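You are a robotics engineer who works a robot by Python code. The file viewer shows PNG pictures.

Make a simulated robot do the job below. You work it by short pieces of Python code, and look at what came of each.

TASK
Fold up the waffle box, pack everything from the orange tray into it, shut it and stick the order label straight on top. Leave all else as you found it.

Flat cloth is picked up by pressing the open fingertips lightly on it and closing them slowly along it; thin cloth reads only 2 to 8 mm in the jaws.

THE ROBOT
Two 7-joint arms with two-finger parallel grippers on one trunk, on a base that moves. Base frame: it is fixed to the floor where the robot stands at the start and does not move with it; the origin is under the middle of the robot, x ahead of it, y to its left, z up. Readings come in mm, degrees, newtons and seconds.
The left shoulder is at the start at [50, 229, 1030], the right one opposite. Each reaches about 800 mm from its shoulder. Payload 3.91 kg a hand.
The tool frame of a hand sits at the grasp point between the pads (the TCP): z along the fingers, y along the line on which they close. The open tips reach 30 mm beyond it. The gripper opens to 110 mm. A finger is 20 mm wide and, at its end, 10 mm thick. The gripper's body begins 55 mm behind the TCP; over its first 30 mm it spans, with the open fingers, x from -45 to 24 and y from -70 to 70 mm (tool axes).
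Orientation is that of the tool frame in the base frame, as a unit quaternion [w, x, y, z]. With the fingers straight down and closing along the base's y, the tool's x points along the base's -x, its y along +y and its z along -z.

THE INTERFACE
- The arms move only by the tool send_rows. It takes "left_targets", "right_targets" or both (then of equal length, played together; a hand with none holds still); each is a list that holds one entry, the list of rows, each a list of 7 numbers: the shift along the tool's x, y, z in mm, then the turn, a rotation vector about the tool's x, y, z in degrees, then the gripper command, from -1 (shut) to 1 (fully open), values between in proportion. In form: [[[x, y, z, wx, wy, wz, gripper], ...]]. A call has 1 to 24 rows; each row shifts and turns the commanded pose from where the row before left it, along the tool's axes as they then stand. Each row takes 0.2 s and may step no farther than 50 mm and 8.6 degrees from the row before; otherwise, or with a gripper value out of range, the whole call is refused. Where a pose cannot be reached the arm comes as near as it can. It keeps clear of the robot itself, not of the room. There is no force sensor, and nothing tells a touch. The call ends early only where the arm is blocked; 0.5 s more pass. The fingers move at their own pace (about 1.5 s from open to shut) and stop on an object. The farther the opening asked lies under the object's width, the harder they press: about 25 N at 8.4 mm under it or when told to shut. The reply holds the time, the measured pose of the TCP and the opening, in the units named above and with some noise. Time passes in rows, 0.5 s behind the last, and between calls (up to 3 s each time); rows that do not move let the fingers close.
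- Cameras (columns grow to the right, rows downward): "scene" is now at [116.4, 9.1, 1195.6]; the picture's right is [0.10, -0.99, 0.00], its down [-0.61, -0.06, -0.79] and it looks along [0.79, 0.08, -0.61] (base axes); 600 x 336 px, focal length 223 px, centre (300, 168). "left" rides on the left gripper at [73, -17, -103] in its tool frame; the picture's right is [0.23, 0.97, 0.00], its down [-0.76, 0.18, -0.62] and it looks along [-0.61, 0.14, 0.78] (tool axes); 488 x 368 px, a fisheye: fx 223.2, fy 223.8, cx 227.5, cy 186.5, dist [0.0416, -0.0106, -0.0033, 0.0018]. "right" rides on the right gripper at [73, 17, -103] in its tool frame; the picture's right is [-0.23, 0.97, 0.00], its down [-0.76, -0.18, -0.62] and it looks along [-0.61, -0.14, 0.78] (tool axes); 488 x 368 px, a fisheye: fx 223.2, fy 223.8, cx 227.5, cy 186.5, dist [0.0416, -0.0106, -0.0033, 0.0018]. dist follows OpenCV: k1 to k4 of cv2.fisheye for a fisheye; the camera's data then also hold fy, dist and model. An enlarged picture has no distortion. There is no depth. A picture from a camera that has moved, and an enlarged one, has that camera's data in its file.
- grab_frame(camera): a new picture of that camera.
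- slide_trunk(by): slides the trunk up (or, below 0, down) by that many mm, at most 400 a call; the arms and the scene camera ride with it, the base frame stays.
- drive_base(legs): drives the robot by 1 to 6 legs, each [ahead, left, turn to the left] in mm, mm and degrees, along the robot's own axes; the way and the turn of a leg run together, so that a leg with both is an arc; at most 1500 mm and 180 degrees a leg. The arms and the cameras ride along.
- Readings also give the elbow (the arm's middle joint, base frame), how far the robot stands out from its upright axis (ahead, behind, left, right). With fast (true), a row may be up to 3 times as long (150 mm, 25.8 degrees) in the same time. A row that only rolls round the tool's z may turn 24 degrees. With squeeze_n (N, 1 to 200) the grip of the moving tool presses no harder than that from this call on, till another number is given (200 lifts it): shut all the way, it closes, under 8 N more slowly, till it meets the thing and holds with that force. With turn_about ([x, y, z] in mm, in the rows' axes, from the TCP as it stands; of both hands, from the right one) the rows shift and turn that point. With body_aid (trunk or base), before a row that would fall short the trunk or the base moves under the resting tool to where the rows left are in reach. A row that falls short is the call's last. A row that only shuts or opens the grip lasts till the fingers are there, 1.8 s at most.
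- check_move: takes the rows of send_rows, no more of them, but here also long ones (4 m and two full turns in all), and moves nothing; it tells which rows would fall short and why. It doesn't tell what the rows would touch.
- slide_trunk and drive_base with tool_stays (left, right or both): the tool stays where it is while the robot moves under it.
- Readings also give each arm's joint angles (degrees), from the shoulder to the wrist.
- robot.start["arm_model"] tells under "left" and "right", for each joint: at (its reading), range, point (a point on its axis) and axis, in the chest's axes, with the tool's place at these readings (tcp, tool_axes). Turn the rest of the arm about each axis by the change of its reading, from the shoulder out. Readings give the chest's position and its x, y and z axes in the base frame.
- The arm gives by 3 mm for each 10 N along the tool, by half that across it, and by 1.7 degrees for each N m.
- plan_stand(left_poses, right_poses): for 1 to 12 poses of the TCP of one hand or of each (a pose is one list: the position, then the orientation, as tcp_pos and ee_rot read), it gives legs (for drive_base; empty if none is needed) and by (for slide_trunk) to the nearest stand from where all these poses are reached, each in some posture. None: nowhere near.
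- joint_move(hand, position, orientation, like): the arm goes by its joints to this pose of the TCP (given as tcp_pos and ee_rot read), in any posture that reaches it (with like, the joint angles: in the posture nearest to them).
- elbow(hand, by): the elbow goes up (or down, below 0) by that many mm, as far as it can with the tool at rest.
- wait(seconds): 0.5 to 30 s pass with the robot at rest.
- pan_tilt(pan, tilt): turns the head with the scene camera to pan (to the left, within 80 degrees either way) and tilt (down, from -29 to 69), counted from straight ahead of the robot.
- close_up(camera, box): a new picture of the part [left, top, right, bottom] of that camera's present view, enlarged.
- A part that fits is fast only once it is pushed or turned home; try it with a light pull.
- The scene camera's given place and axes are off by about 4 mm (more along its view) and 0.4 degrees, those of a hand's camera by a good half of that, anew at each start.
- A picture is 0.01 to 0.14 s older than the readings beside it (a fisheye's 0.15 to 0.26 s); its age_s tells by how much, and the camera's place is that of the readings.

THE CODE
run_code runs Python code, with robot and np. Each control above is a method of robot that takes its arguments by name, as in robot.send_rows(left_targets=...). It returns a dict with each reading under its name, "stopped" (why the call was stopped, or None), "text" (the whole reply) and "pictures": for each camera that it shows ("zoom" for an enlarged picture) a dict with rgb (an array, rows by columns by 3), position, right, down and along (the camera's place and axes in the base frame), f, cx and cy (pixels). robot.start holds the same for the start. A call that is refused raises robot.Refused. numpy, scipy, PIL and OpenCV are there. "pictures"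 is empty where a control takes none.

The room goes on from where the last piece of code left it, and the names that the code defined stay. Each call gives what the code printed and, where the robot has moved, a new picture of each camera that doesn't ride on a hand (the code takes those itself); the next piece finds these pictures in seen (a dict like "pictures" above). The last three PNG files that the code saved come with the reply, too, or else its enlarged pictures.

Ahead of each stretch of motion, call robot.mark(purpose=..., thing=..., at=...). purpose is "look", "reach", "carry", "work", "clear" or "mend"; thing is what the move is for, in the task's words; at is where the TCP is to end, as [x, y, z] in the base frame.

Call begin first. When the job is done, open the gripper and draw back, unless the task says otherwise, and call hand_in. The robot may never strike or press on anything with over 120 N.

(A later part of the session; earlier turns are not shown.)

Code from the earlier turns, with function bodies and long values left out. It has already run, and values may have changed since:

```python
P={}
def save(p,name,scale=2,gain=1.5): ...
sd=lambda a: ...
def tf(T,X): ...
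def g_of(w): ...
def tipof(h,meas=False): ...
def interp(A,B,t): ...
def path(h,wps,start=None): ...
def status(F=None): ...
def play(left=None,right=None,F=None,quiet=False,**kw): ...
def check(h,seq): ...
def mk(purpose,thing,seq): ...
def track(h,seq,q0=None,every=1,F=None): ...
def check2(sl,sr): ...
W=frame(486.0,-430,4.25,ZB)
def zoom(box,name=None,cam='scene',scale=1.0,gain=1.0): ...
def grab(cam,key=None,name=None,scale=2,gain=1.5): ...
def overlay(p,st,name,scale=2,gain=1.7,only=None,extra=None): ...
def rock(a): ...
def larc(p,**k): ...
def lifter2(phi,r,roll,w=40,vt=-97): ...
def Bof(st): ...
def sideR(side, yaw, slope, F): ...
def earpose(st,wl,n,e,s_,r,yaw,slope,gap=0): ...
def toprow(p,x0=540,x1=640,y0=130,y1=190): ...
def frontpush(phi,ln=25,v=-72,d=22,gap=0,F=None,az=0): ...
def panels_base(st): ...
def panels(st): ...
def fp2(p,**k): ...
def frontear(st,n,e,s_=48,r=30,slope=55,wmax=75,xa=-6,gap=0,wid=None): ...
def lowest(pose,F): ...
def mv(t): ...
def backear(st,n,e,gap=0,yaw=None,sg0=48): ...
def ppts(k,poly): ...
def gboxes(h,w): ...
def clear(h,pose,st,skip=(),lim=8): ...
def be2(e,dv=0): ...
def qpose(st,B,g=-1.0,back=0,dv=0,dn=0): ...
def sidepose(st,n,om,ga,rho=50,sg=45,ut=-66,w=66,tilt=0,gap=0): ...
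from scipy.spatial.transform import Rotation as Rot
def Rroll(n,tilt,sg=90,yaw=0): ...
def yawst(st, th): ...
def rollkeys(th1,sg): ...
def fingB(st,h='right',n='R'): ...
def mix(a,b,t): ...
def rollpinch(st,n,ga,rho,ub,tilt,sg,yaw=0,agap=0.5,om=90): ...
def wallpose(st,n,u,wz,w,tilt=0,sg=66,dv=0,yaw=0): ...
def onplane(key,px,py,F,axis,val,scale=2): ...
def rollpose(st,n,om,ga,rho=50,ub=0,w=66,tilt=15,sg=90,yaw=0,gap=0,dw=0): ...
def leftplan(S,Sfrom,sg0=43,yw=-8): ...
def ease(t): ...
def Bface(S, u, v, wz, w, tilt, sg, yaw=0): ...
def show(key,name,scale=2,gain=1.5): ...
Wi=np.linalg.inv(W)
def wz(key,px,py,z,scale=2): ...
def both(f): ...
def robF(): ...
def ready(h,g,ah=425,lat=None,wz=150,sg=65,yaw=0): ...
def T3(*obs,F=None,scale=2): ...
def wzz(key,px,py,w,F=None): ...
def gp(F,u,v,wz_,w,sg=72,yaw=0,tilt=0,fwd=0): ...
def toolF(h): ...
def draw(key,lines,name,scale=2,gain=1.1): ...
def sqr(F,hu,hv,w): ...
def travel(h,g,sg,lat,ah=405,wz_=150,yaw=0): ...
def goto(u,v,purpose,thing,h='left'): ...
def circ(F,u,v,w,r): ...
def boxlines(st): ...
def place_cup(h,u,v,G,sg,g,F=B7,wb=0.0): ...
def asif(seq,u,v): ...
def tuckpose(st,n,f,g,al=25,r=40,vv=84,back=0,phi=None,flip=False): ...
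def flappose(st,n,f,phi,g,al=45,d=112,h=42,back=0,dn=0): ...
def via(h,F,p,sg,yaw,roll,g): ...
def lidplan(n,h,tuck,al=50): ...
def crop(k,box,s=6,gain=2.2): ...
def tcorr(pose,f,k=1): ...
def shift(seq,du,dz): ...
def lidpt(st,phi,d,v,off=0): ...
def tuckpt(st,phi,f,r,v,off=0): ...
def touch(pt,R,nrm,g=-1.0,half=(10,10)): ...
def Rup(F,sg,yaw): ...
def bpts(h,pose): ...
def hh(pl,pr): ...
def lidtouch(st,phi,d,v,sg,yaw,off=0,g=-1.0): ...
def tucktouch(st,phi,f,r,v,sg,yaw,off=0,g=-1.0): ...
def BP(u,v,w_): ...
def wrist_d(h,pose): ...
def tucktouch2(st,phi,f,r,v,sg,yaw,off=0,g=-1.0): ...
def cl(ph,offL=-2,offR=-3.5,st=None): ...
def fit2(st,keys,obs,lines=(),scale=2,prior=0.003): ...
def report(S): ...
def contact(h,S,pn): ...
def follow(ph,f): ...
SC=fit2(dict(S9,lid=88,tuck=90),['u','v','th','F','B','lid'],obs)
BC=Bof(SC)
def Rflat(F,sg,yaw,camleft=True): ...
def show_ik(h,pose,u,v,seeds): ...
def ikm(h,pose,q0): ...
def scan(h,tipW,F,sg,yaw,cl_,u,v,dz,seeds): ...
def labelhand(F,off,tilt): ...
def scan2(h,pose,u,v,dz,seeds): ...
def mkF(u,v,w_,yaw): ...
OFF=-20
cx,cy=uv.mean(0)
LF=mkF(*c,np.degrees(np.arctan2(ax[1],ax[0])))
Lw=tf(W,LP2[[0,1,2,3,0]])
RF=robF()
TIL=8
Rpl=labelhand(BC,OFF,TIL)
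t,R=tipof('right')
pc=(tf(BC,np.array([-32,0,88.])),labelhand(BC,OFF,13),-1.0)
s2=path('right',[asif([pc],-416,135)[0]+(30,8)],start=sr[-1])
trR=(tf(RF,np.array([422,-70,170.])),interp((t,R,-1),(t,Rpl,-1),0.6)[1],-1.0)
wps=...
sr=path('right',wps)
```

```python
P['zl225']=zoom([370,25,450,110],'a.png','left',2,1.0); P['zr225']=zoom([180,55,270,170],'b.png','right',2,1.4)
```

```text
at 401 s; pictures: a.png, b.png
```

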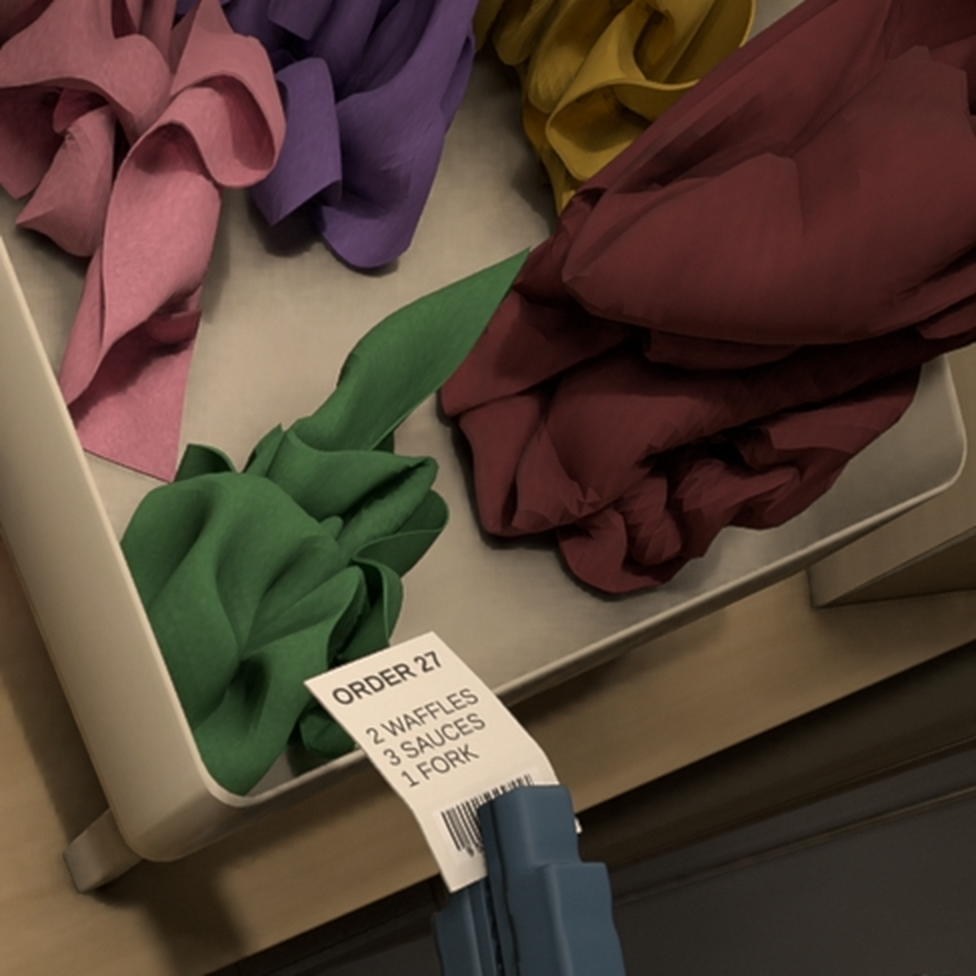

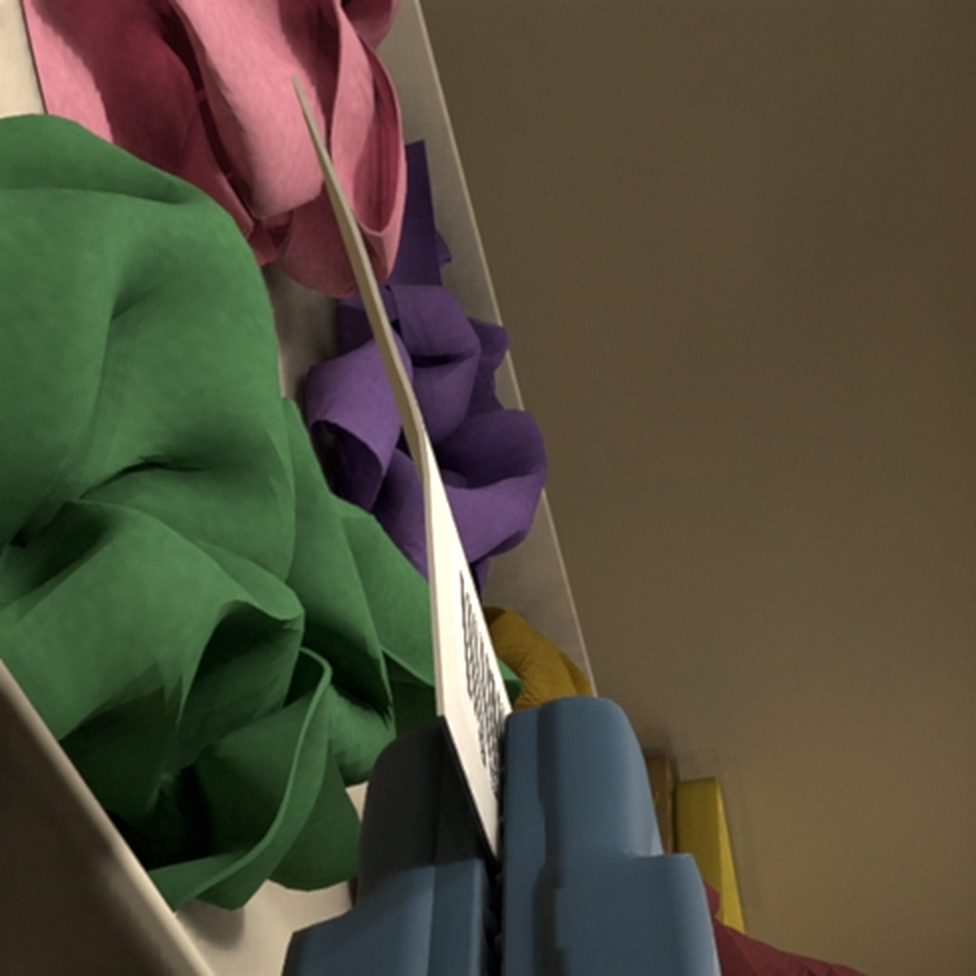

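```python
def handF():
    t,R=tipof('right',True); F=np.eye(4); F[:3,:3]=R@Rflat(np.eye(4),0,OFF,True).T; F[:3,3]=t; return F   # x along label, z up, origin at the tip
HF=handF()
print('near L',T3(('zl225',451,892),('zr225',441,714),F=HF))
print('far L',T3(('zl225',305,683),('zr225',295,78),F=HF))
print('knee L',T3(('zl225',407,803),('zr225',428,485),F=HF))
print('far R',T3(('zl225',433,632),('zr225',424,432),F=HF))
print('near R on plane',onplane('zl225',579,830,HF,2,-0.5),'near L',onplane('zl225',451,892,HF,2,-0.5), 'knee R',onplane('zl225',540,748,HF,2,-0.5))
print(tf(Wi,tf(HF,np.array([[73,30,-15],[73,-30,-15.]]))).round())
```

```text
near L (array([-18.9,  31.6,  -0.3]), [0.7, 0.7])
far L (array([ 69.9,  30.9, -10.1]), [0.9, 0.9])
knee L (array([14.7, 25. , -2.5]), [0.6, 0.6])
far R (array([ 65.8, -10. ,  -4.5]), [4.7, 4.7])
near R on plane [-19.36 -30.62  -0.5 ] near L [-19.18  29.8   -0.5 ] knee R [ 12.53 -31.46  -0.5 ]
[[ 86. 882. 150.]
 [ 88. 822. 150.]]
at 401 s; pictures: none, as the robot has not moved
```

```python
goto(-416,138,'carry','order label',h='right')
status(BC)
grab('scene','s226'); grab('right','r226'); grab('left','l226')
overlay('s226',SC,'a.png',only=['lid','F','oL','oR']); overlay('r226',SC,'b.png',gain=1.2,only=['lid','F','oL','oR']); overlay('l226',SC,'c.png',gain=1.2,only=['lid','F','oL','oR'])
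```

```text
None [62.4, -319.1, 2.4] 408.8 [-414.2  142.     0. ] 0.0 0.2
left tip [-177.8  254.3  181.1] meas-cmd [0. 0. 0.] rot [0. 0. 0.] w 0.0 q [123  70 -88 127 -78  76  29] elb [ 193  200 1100]
right tip [-130.1  -12.8  170.6] meas-cmd [0. 0. 0.] rot [0. 0. 0.] w 0.2 q [ 145   -4 -120  134 -116  102   57] elb [ 305 -498 1280]
at 409 s; pictures: scene, a.png, b.png, c.png
```

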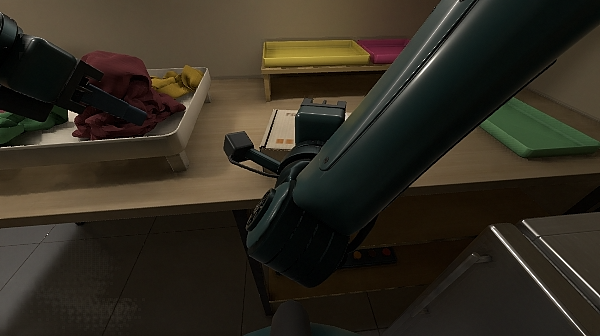

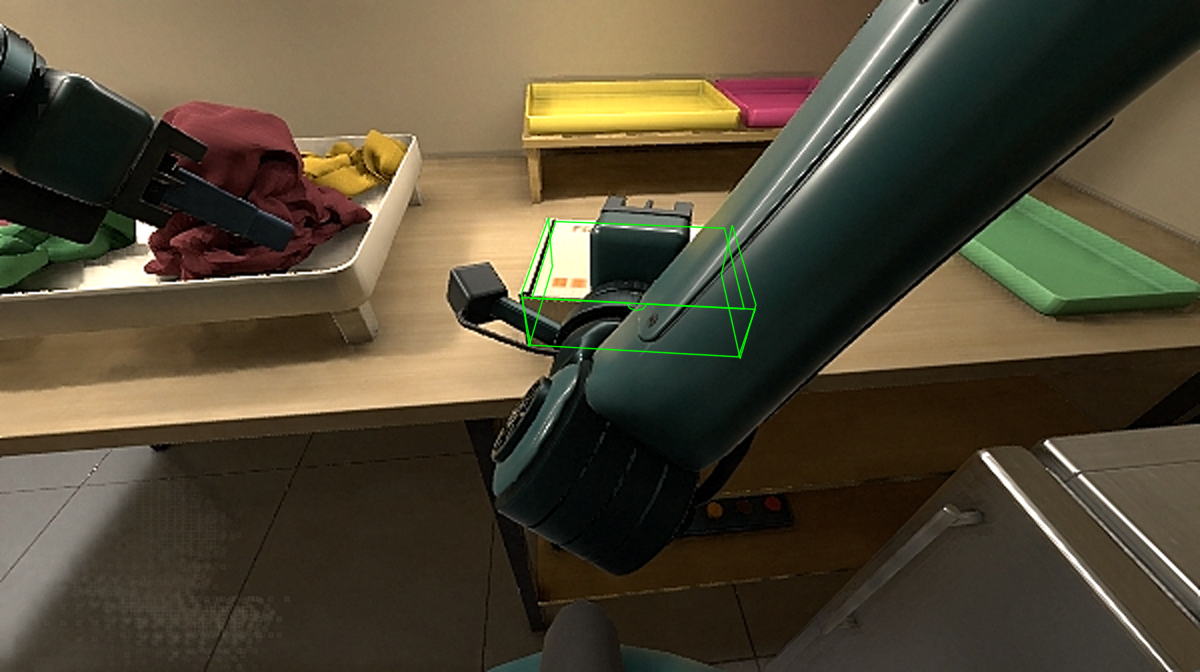

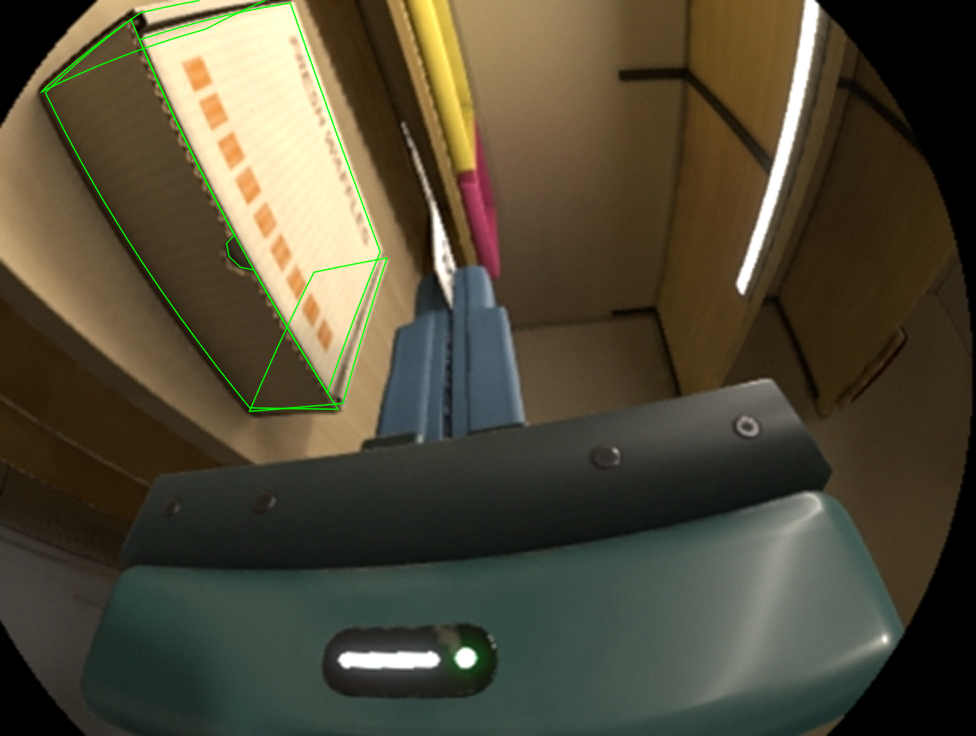

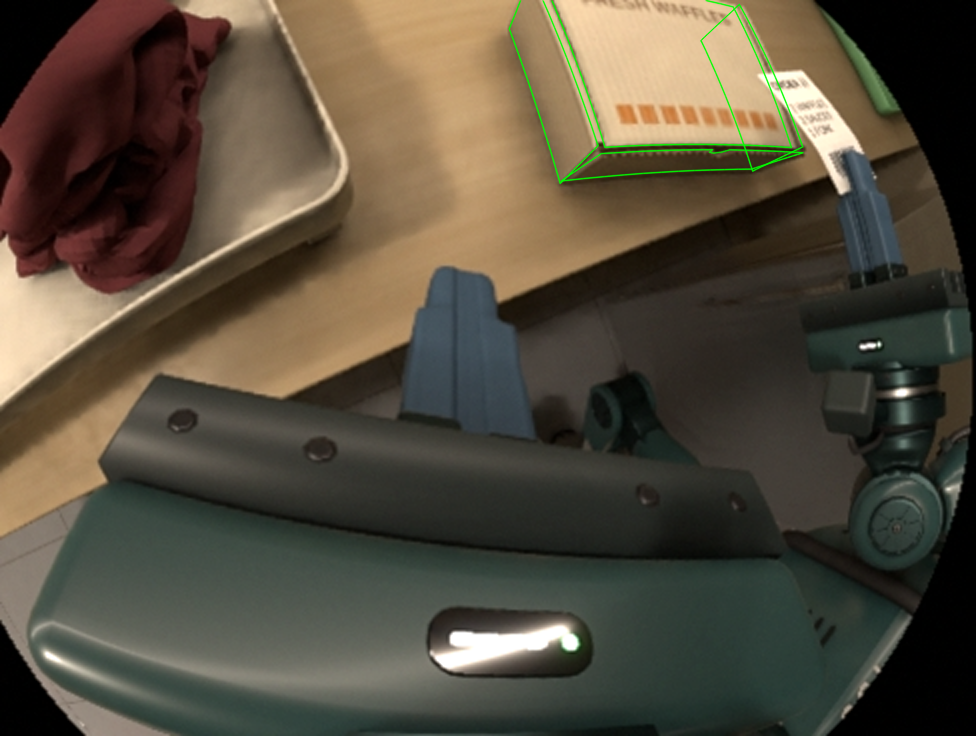

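```python
T,O=panels(SC)
LD=BC@np.block([[Rot.from_euler('y',-1.9,degrees=True).as_matrix(),np.array([[-1.7],[0],[70.2]])],[np.zeros((1,3)),np.ones((1,1))]])
LDi=np.linalg.inv(LD); print(tf(LDi,tf(T['lid'],np.array([[155,107,-3],[313,107,-3.]]))).round(1))
TH=16
def hold(x,h,y=0,g=-1.0,th=None,dyaw=0):
    F=LD.copy(); F[:3,:3]=LD[:3,:3]@Rot.from_euler('z',dyaw,degrees=True).as_matrix()
    return (tf(LD,np.array([x,y,h],float)),labelhand(F,OFF,TH if th is None else th),g)
SGP=68; gP=g_of(26)
def presser(x,h,y=0):
    R=Rup(LD,SGP,0); return (tf(LD,np.array([x+9*sd(SGP)*0.75,y,h+3.0])),R,gP)   # x,h of the tips' lower edge
hv=hold(-21,44); pv=presser(34,50)
sr=path('right',[hold(-50,75,-4,th=12)+(25,7),hv+(16,7)])
cl0=(*tipof('left'),-1.0); m=interp(cl0,pv,0.55); m=(m[0]+np.array([0,0,35.])+LD[:3,1]*25,m[1],m[2])
sl=path('left',[m+(30,7),pv+(24,7)])
n=max(len(sl),len(sr)); print(len(sl),len(sr)); sr_=sr+[sr[-1]]*(n-len(sr)); sl_=sl+[sl[-1]]*(n-len(sl))
print([hh(a,b) for a,b in zip(sl_,sr_)])
fin=hold(-25.3,16,g=g_of(6))
print(clear('right',fin,SC,lim=12),hh(presser(31,0),fin))
check2(sl_+[presser(31,0)],sr_+[fin]); track('left',sl+[presser(31,0),presser(-31,0)],every=4); track('right',sr+[fin],every=4);
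```

```text
[[ 79.  107.   -0.1]
 [-79.  107.    0.7]]
14 7
[80.1, 52.1, 36.1, 27.1, 19.5, 30.7, 34.7, 33.3, 25.7, 22.1, 19.8, 17.6, 26.0, 39.8]
['F/fin-:8.7', 'lid/tip-:2.7', 'lid/fin-:4.4', 'tuck/fin-:10.4'] 31.7
every row is in reach
0 0.0 [123  63 -89 124 -80  76  34] elb [-219  633  265] wr [-90 378 358]
4 0.0 [122  38 -93 105 -84  77  48] elb [-135  537  314] wr [-20 266 372]
8 0.0 [118  19 -96  87 -85  78  54] elb [-92 443 321] wr [ 29 170 357]
12 0.0 [114   0 -98  63 -85  79  54] elb [-75 341 303] wr [ 72  80 332]
15 0.0 [ 112    3 -101   80  -89   75   70] elb [-70 355 293] wr [ 20  69 274]
0 0.0 [ 143   -4 -123  129 -116  101   55] elb [-178  -54  419] wr [-181  137  188]
4 0.0 [ 135   -7 -129  112 -114   96   47] elb [-145  -44  386] wr [-96 164 175]
7 0.0 [ 128   -9 -133  108 -117   94   48] elb [-124  -35  357] wr [-77 163 136]
at 409 s; pictures: scene
```

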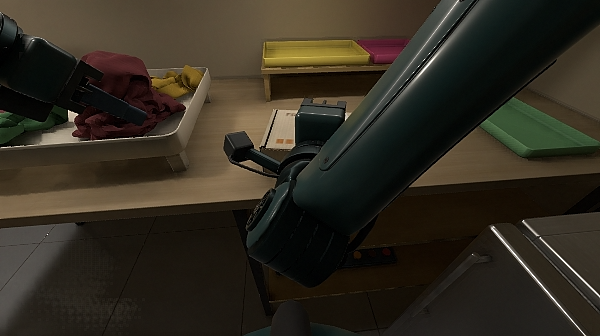

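```python
m=interp(cl0,pv,0.6); m=(tf(LD,np.array([-5,135,128.])),m[1],m[2])
m2=(tf(LD,np.array([38,35,85.])),interp(cl0,pv,0.92)[1],gP)
sl=path('left',[m+(32,7),m2+(28,7),pv+(18,7)])
n=max(len(sl),len(sr)); sr_=sr+[sr[-1]]*(n-len(sr))
d_=[hh(a,b) for a,b in zip(sl,sr_)]; print(len(sl),d_)
if min(d_)>28 and check2(sl,sr_):
    mk('carry','order label',[fin])
    ok=play(sl+[sl[-1]],sr_,F=LD)
    tgt=tf(LD,np.array([[-45,30,0],[45,30,0],[45,-30,0],[-45,-30,0],[-45,30,0.]]))
    grab('right','r227'); grab('left','l227'); grab('scene','s227')
    overlay('l227',SC,'a.png',gain=1.1,only=['lid'],extra=[tgt]); overlay('r227',SC,'b.png',gain=1.1,only=['lid'],extra=[tgt]); overlay('s227',SC,'c.png',only=['lid'],extra=[tgt])
```

```text
15 [83.2, 58.8, 44.6, 43.4, 41.9, 55.6, 68.4, 60.6, 56.2, 47.6, 43.4, 44.2, 38.9, 39.4, 39.8]
every row is in reach
left tip [39.4 -0.5 52.5] meas-cmd [-0.9 -0.5 -0.5] rot [-0.3  0.3 -0.2] w 25.8 q [112  -5 -97  55 -85  80  52] elb [ 390 -124 1144]
right tip [-21.6   0.1  45. ] meas-cmd [-0.6  0.1  1. ] rot [-0.3  0.  -0.1] w 0.2 q [ 131   -7 -131  108 -116   93   44] elb [ 357 -487 1227]
at 412 s; pictures: scene, a.png, b.png, c.png
```

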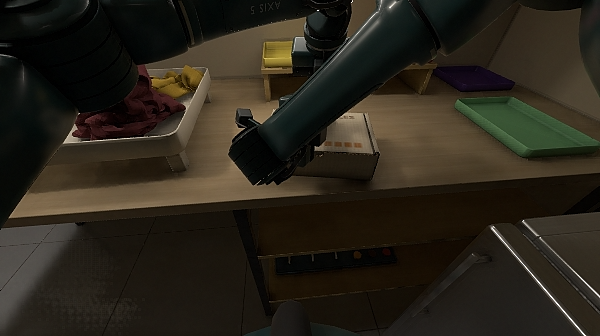

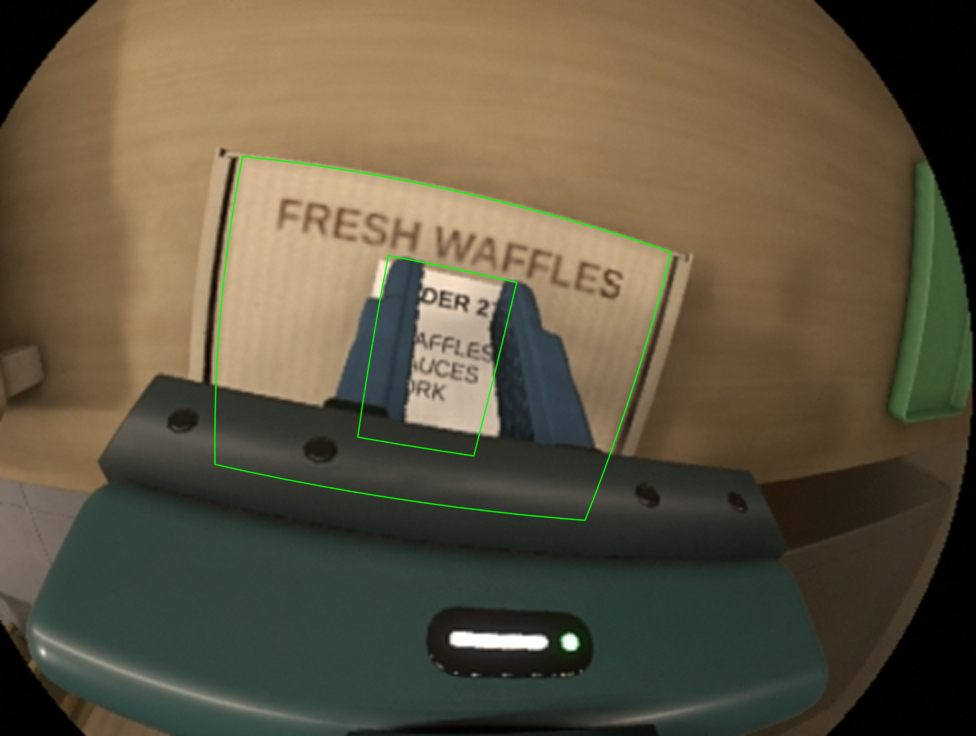

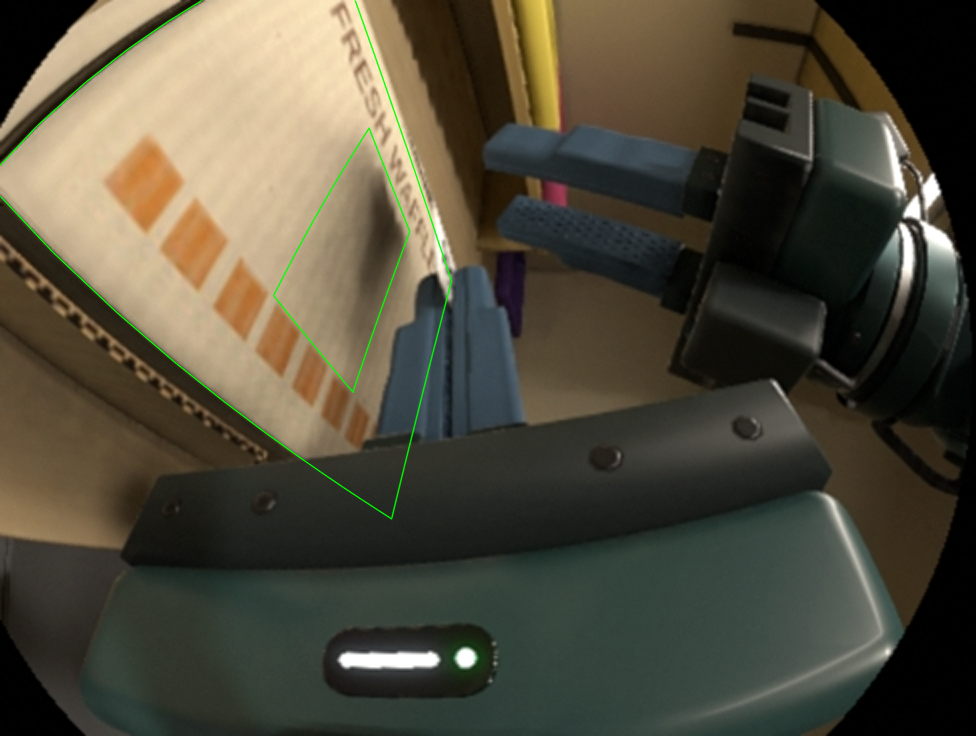

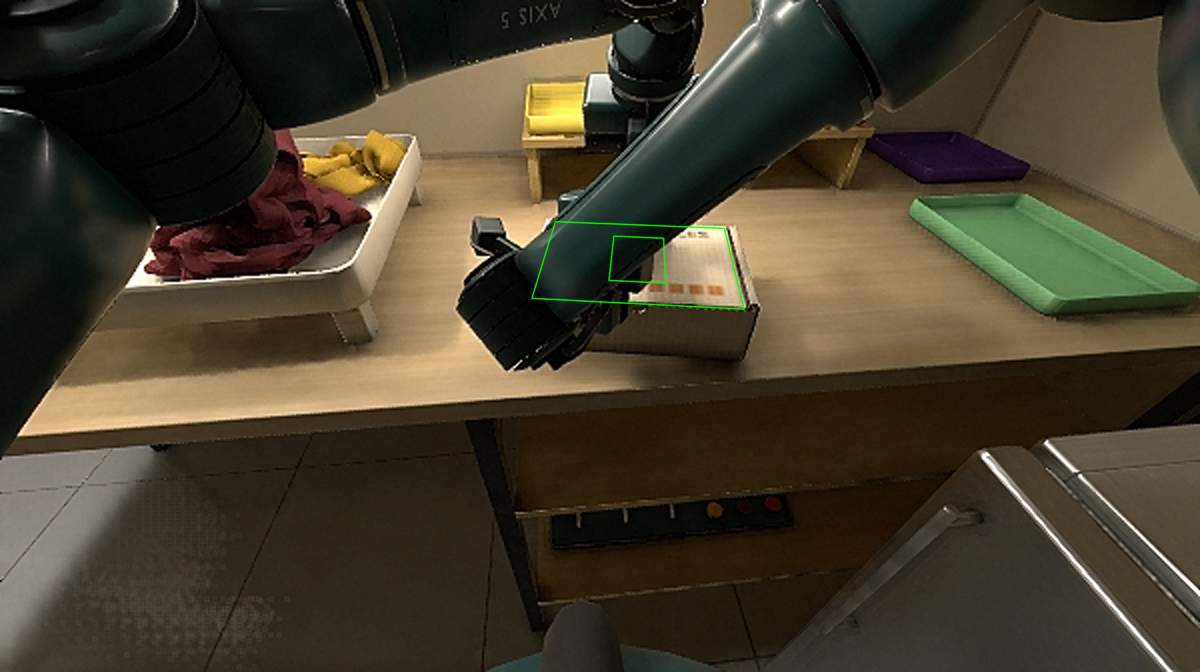

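```python
P['zl227']=zoom([100,65,355,230],None,'left'); save(P['zl227'],'a.png',2,1.1)
P['zl227b']=zoom([180,115,275,220],None,'left'); save(P['zl227b'],'b.png',2,1.1)
P['zr227']=zoom([170,50,270,170],None,'right'); save(P['zr227'],'c.png',2,1.1)
```

```text
at 412 s; pictures: a.png, b.png, c.png
```

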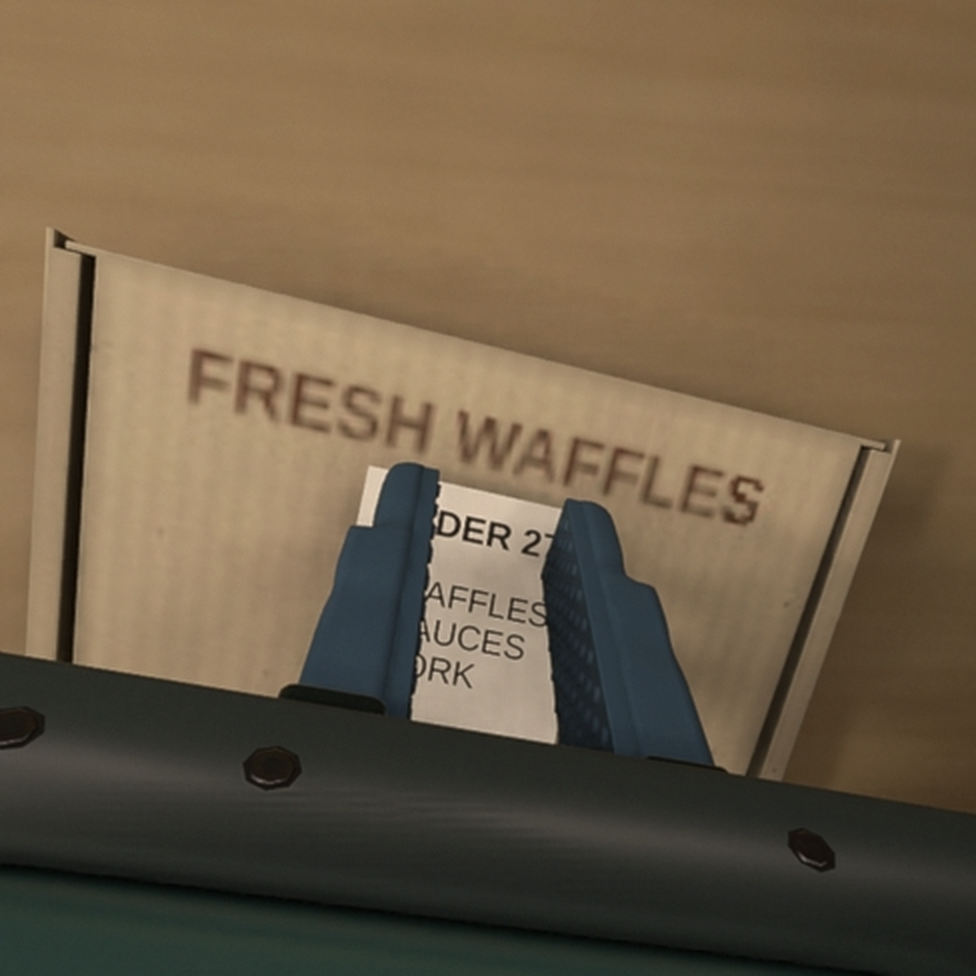

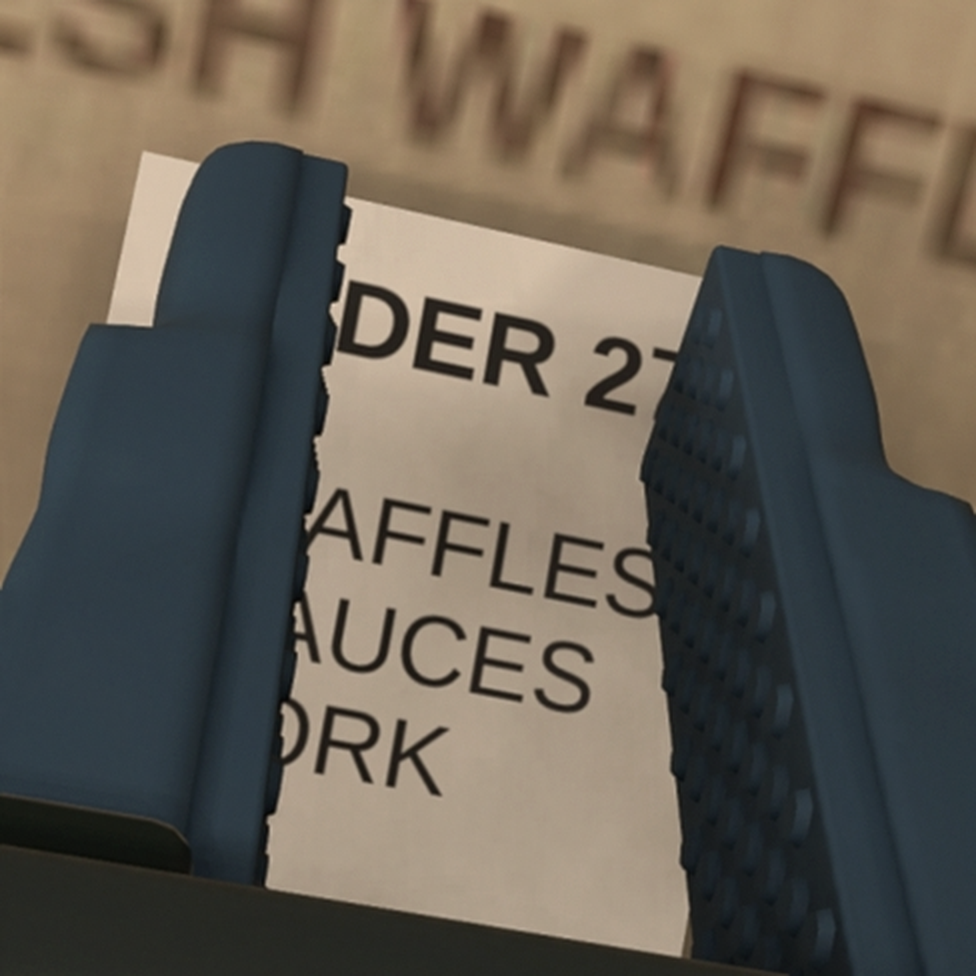

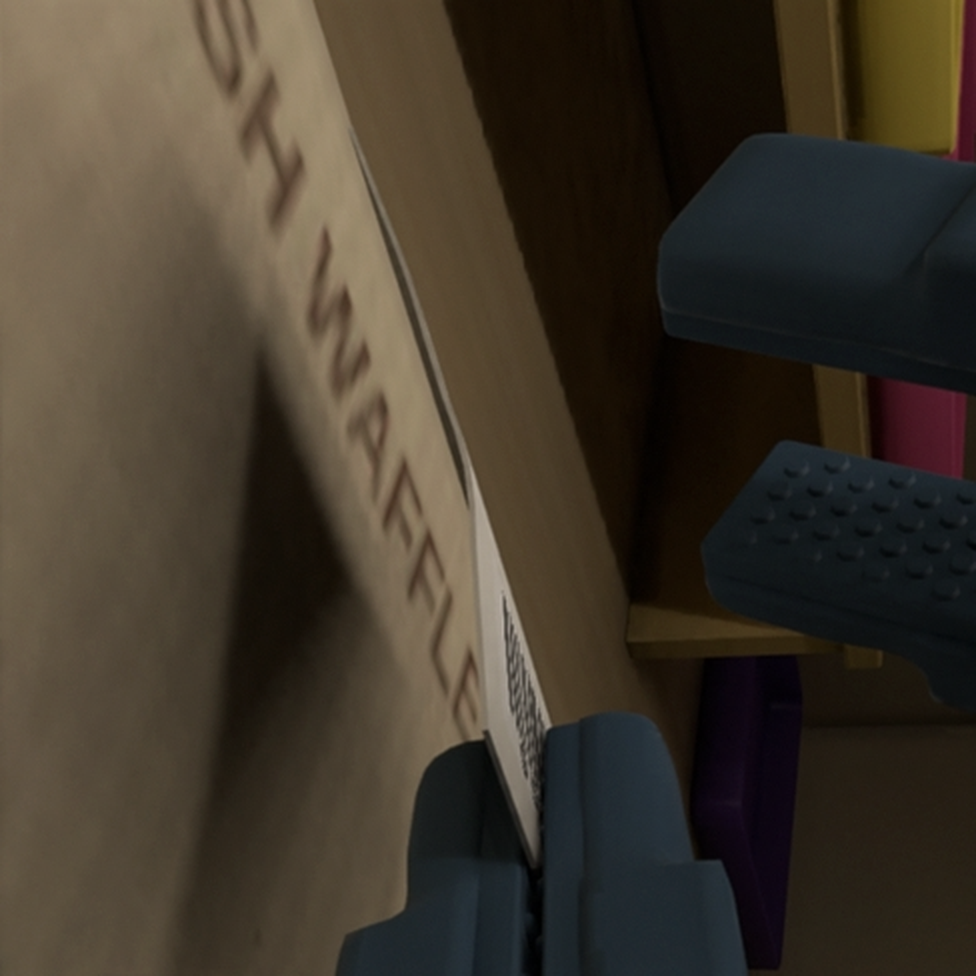

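```python
x,res=T3(('zl227b',143,151),('zr227',350,130),F=LD); print('far L',x,res)
hz=x[2]
a=np.array([onplane('zl227b',*p,LD,2,hz) for p in((143,151),(347,196),(700,275))]); print(a)
print('label far edge skew',np.degrees(np.arctan2(a[-1,0]-a[0,0],a[0,1]-a[-1,1])))
b=np.array([onplane('zl227',*p,LD,2,0) for p in((96,251),(862,439),(74,660),(747,772))]); print(b)
print('hinge edge skew',np.degrees(np.arctan2(b[1,0]-b[0,0],b[0,1]-b[1,1])),'sides',np.degrees(np.arctan2(b[0,1]-b[2,1],b[0,0]-b[2,0])),np.degrees(np.arctan2(b[1,1]-b[3,1],b[1,0]-b[3,0])))
```

```text
far L [43.1 31.7 16.2] [0.5, 0.5]
[[ 43.36  32.17  16.2 ]
 [ 43.23  13.6   16.2 ]
 [ 42.9  -19.91  16.2 ]]
label far edge skew -0.5064776927091779
[[  79.95  108.13    0.  ]
 [  79.67 -106.78    0.  ]
 [ -30.4   108.59    0.  ]
 [ -31.23 -107.46    0.  ]]
hinge edge skew -0.07424722680265944 sides -0.24079133316533397 0.3514989811718169
at 412 s; pictures: none, as the robot has not moved
```

```python
sr=path('right',[hold(-19,29,-1.6,dyaw=0.4)+(9,),hold(-23,16,-1.6,dyaw=0.4)+(5,)])
sl=path('left',[presser(32,10,0.5)+(8,)])
print(len(sr),len(sl))
n=max(len(sl),len(sr))+1
if check2(sl,sr):
    ok=play(sl+[sl[-1]]*(n-len(sl)),sr,F=LD)
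    grab('right','r228'); grab('left','l228')
    P['zl228']=zoom([140,60,330,230],None,'left'); draw('zl228',[tgt],'a.png',2,1.1)
    P['zr228']=zoom([150,40,290,190],None,'right'); draw('zr228',[tgt],'b.png',2,1.2)
```

```text
5 6
every row is in reach
left tip [37.6  0.9 12. ] meas-cmd [-0.6  0.4 -1. ] rot [-0.3  0.2 -0.2] w 25.8 q [ 109   -4 -100   59  -88   76   55] elb [ 393 -116 1127]
right tip [-22.7  -1.5  16.1] meas-cmd [0.3 0.1 0.1] rot [-0.1 -0.  -0. ] w 0.2 q [ 128   -8 -133  108 -118   93   48] elb [ 365 -479 1210]
at 414 s; pictures: scene, a.png, b.png
```

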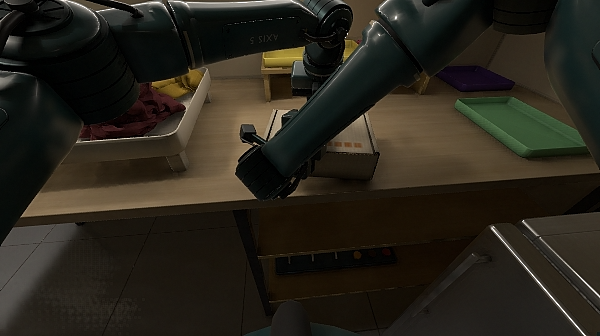

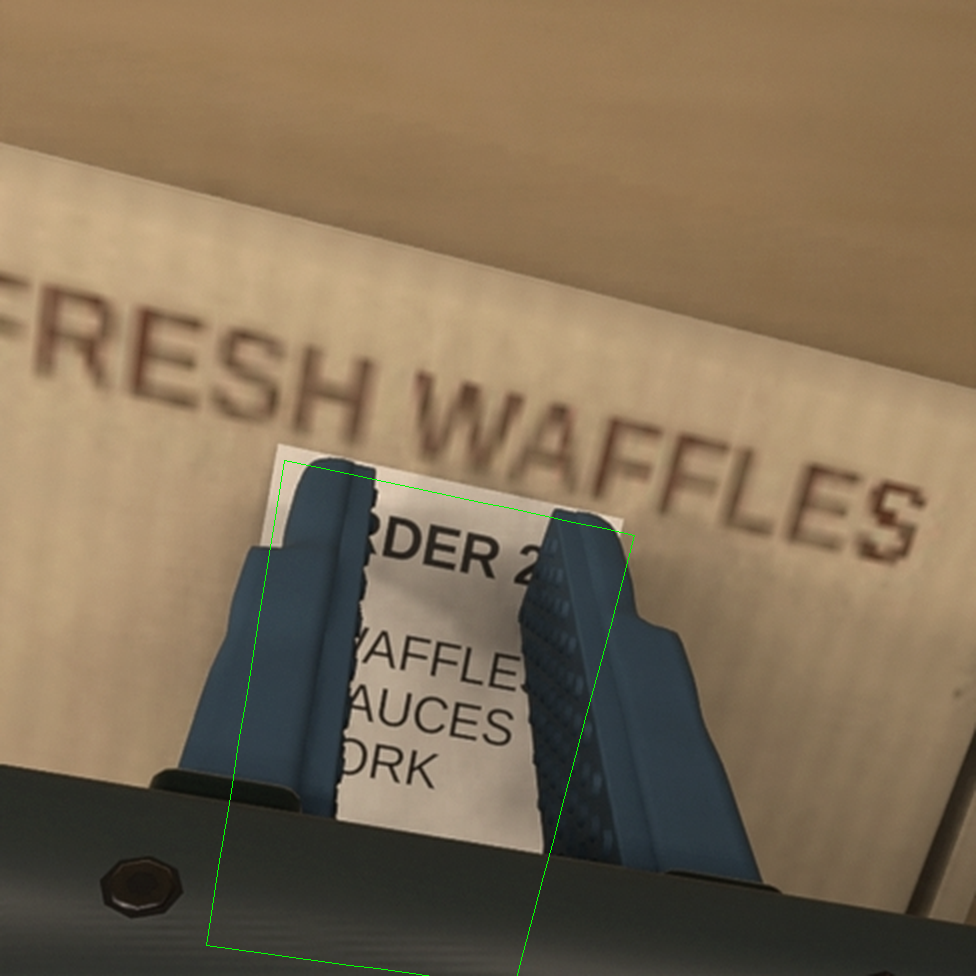

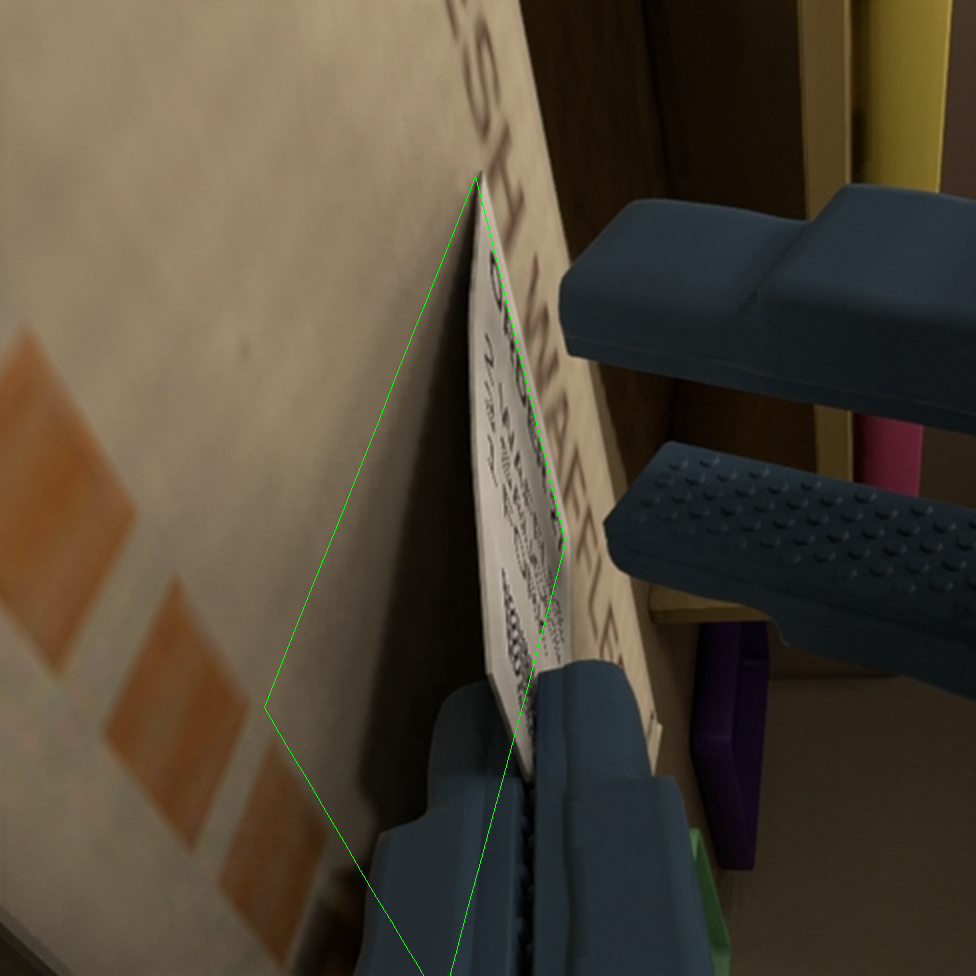

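```python
sl=[presser(32.5,h,1.0) for h in(5,1,-1.5,-3,-3,-3)]
mk('work','order label',sl)
ok=play(sl,None,F=LD)
P['zl229']=zoom([140,60,330,230],None,'left'); draw('zl229',[tgt],'a.png',2,1.1)
P['zr229']=zoom([150,40,290,190],None,'right'); draw('zr229',[tgt],'b.png',2,1.2)
```

```text
left tip [36.5  2.   2.8] meas-cmd [-2.2  1.   2.8] rot [-0.2  0.1 -0.1] w 25.8 q [ 108   -4 -100   60  -88   76   56] elb [ 395 -116 1123]
right tip [-22.5  -1.5  16. ] meas-cmd [0.5 0.1 0. ] rot [-0.1 -0.1  0. ] w 0.2 q [ 128   -8 -133  108 -118   93   48] elb [ 366 -480 1210]
at 415 s; pictures: scene, a.png, b.png
```

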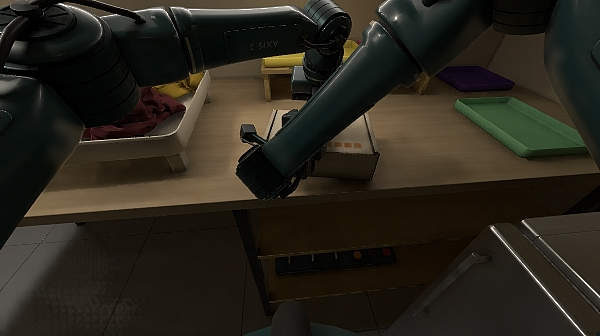

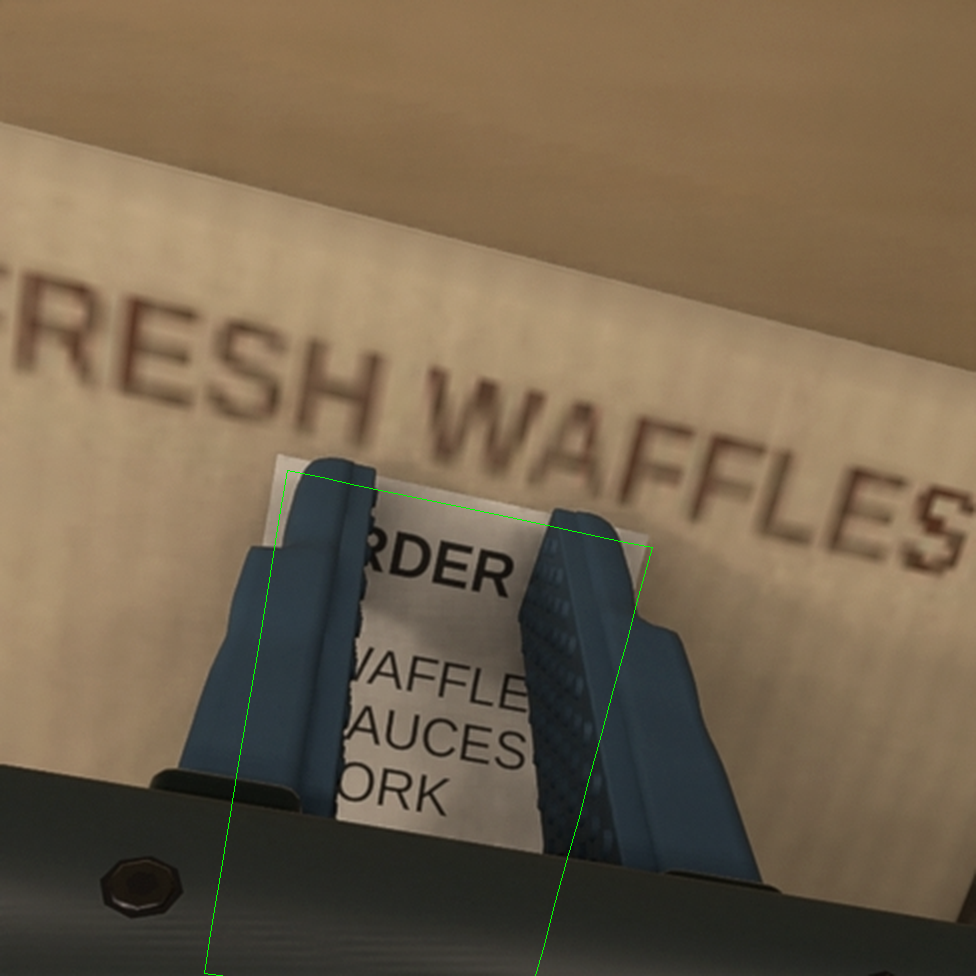

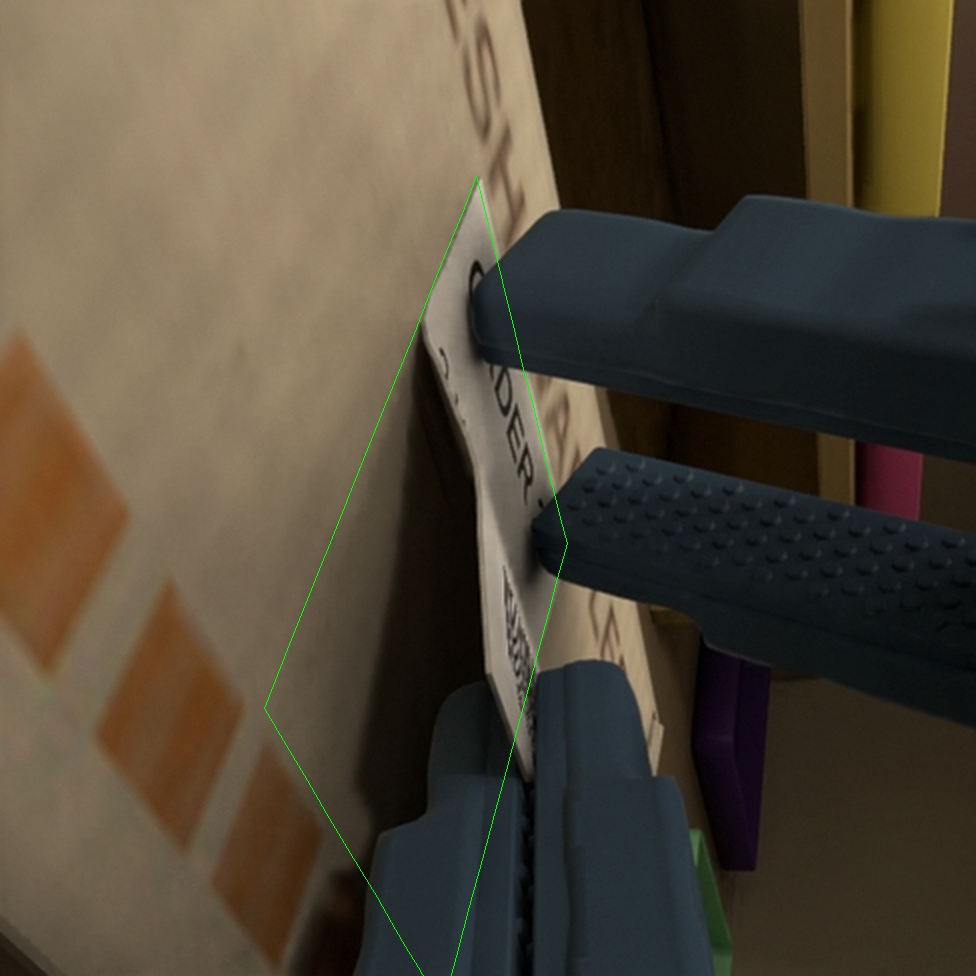

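```python
g7=g_of(7)
t,R=tipof('right')
sr=[hold(-23,16.8,-1.6,g=g7,dyaw=0.4)]*2+[hold(x,h,y,g=g7,dyaw=0.4) for x,h,y in((-29,17.2,-1.6),(-38,18,-1.6),(-48,19,-1.6),(-60,21,-3),(-78,25,-10),(-96,30,-22),(-96,30,-22))]
print([clear('right',p,SC,lim=4) for p in sr]); check('right',sr); print([wrist_d('right',p) for p in sr])
mk('clear','order label',sr)
ok=play(None,sr,F=LD)
P['zl230']=zoom([140,60,330,230],None,'left'); draw('zl230',[tgt],'a.png',2,1.1)
grab('right','r230'); P['zr230']=zoom([140,10,280,160],None,'right'); draw('zr230',[tgt],'b.png',2,1.2)
```

```text
[['lid/tip-:2.7'], ['lid/tip-:2.7'], ['lid/tip-:3.1'], ['lid/tip-:3.9'], [], [], [], [], []]
right every row is in reach
[391, 391, 387, 381, 375, 367, 351, 330, 330]
left tip [36.7  2.   2.9] meas-cmd [-2.1  1.   2.9] rot [-0.2 -0.  -0.1] w 25.8 q [ 108   -4 -100   60  -88   76   56] elb [ 395 -116 1123]
right tip [-96.4 -23.3  31.7] meas-cmd [-0.4 -1.3  1.7] rot [-0.1 -0.1  0. ] w 6.7 q [ 133   -8 -126  122 -111  101   56] elb [ 348 -481 1235]
at 418 s; pictures: scene, a.png, b.png
```

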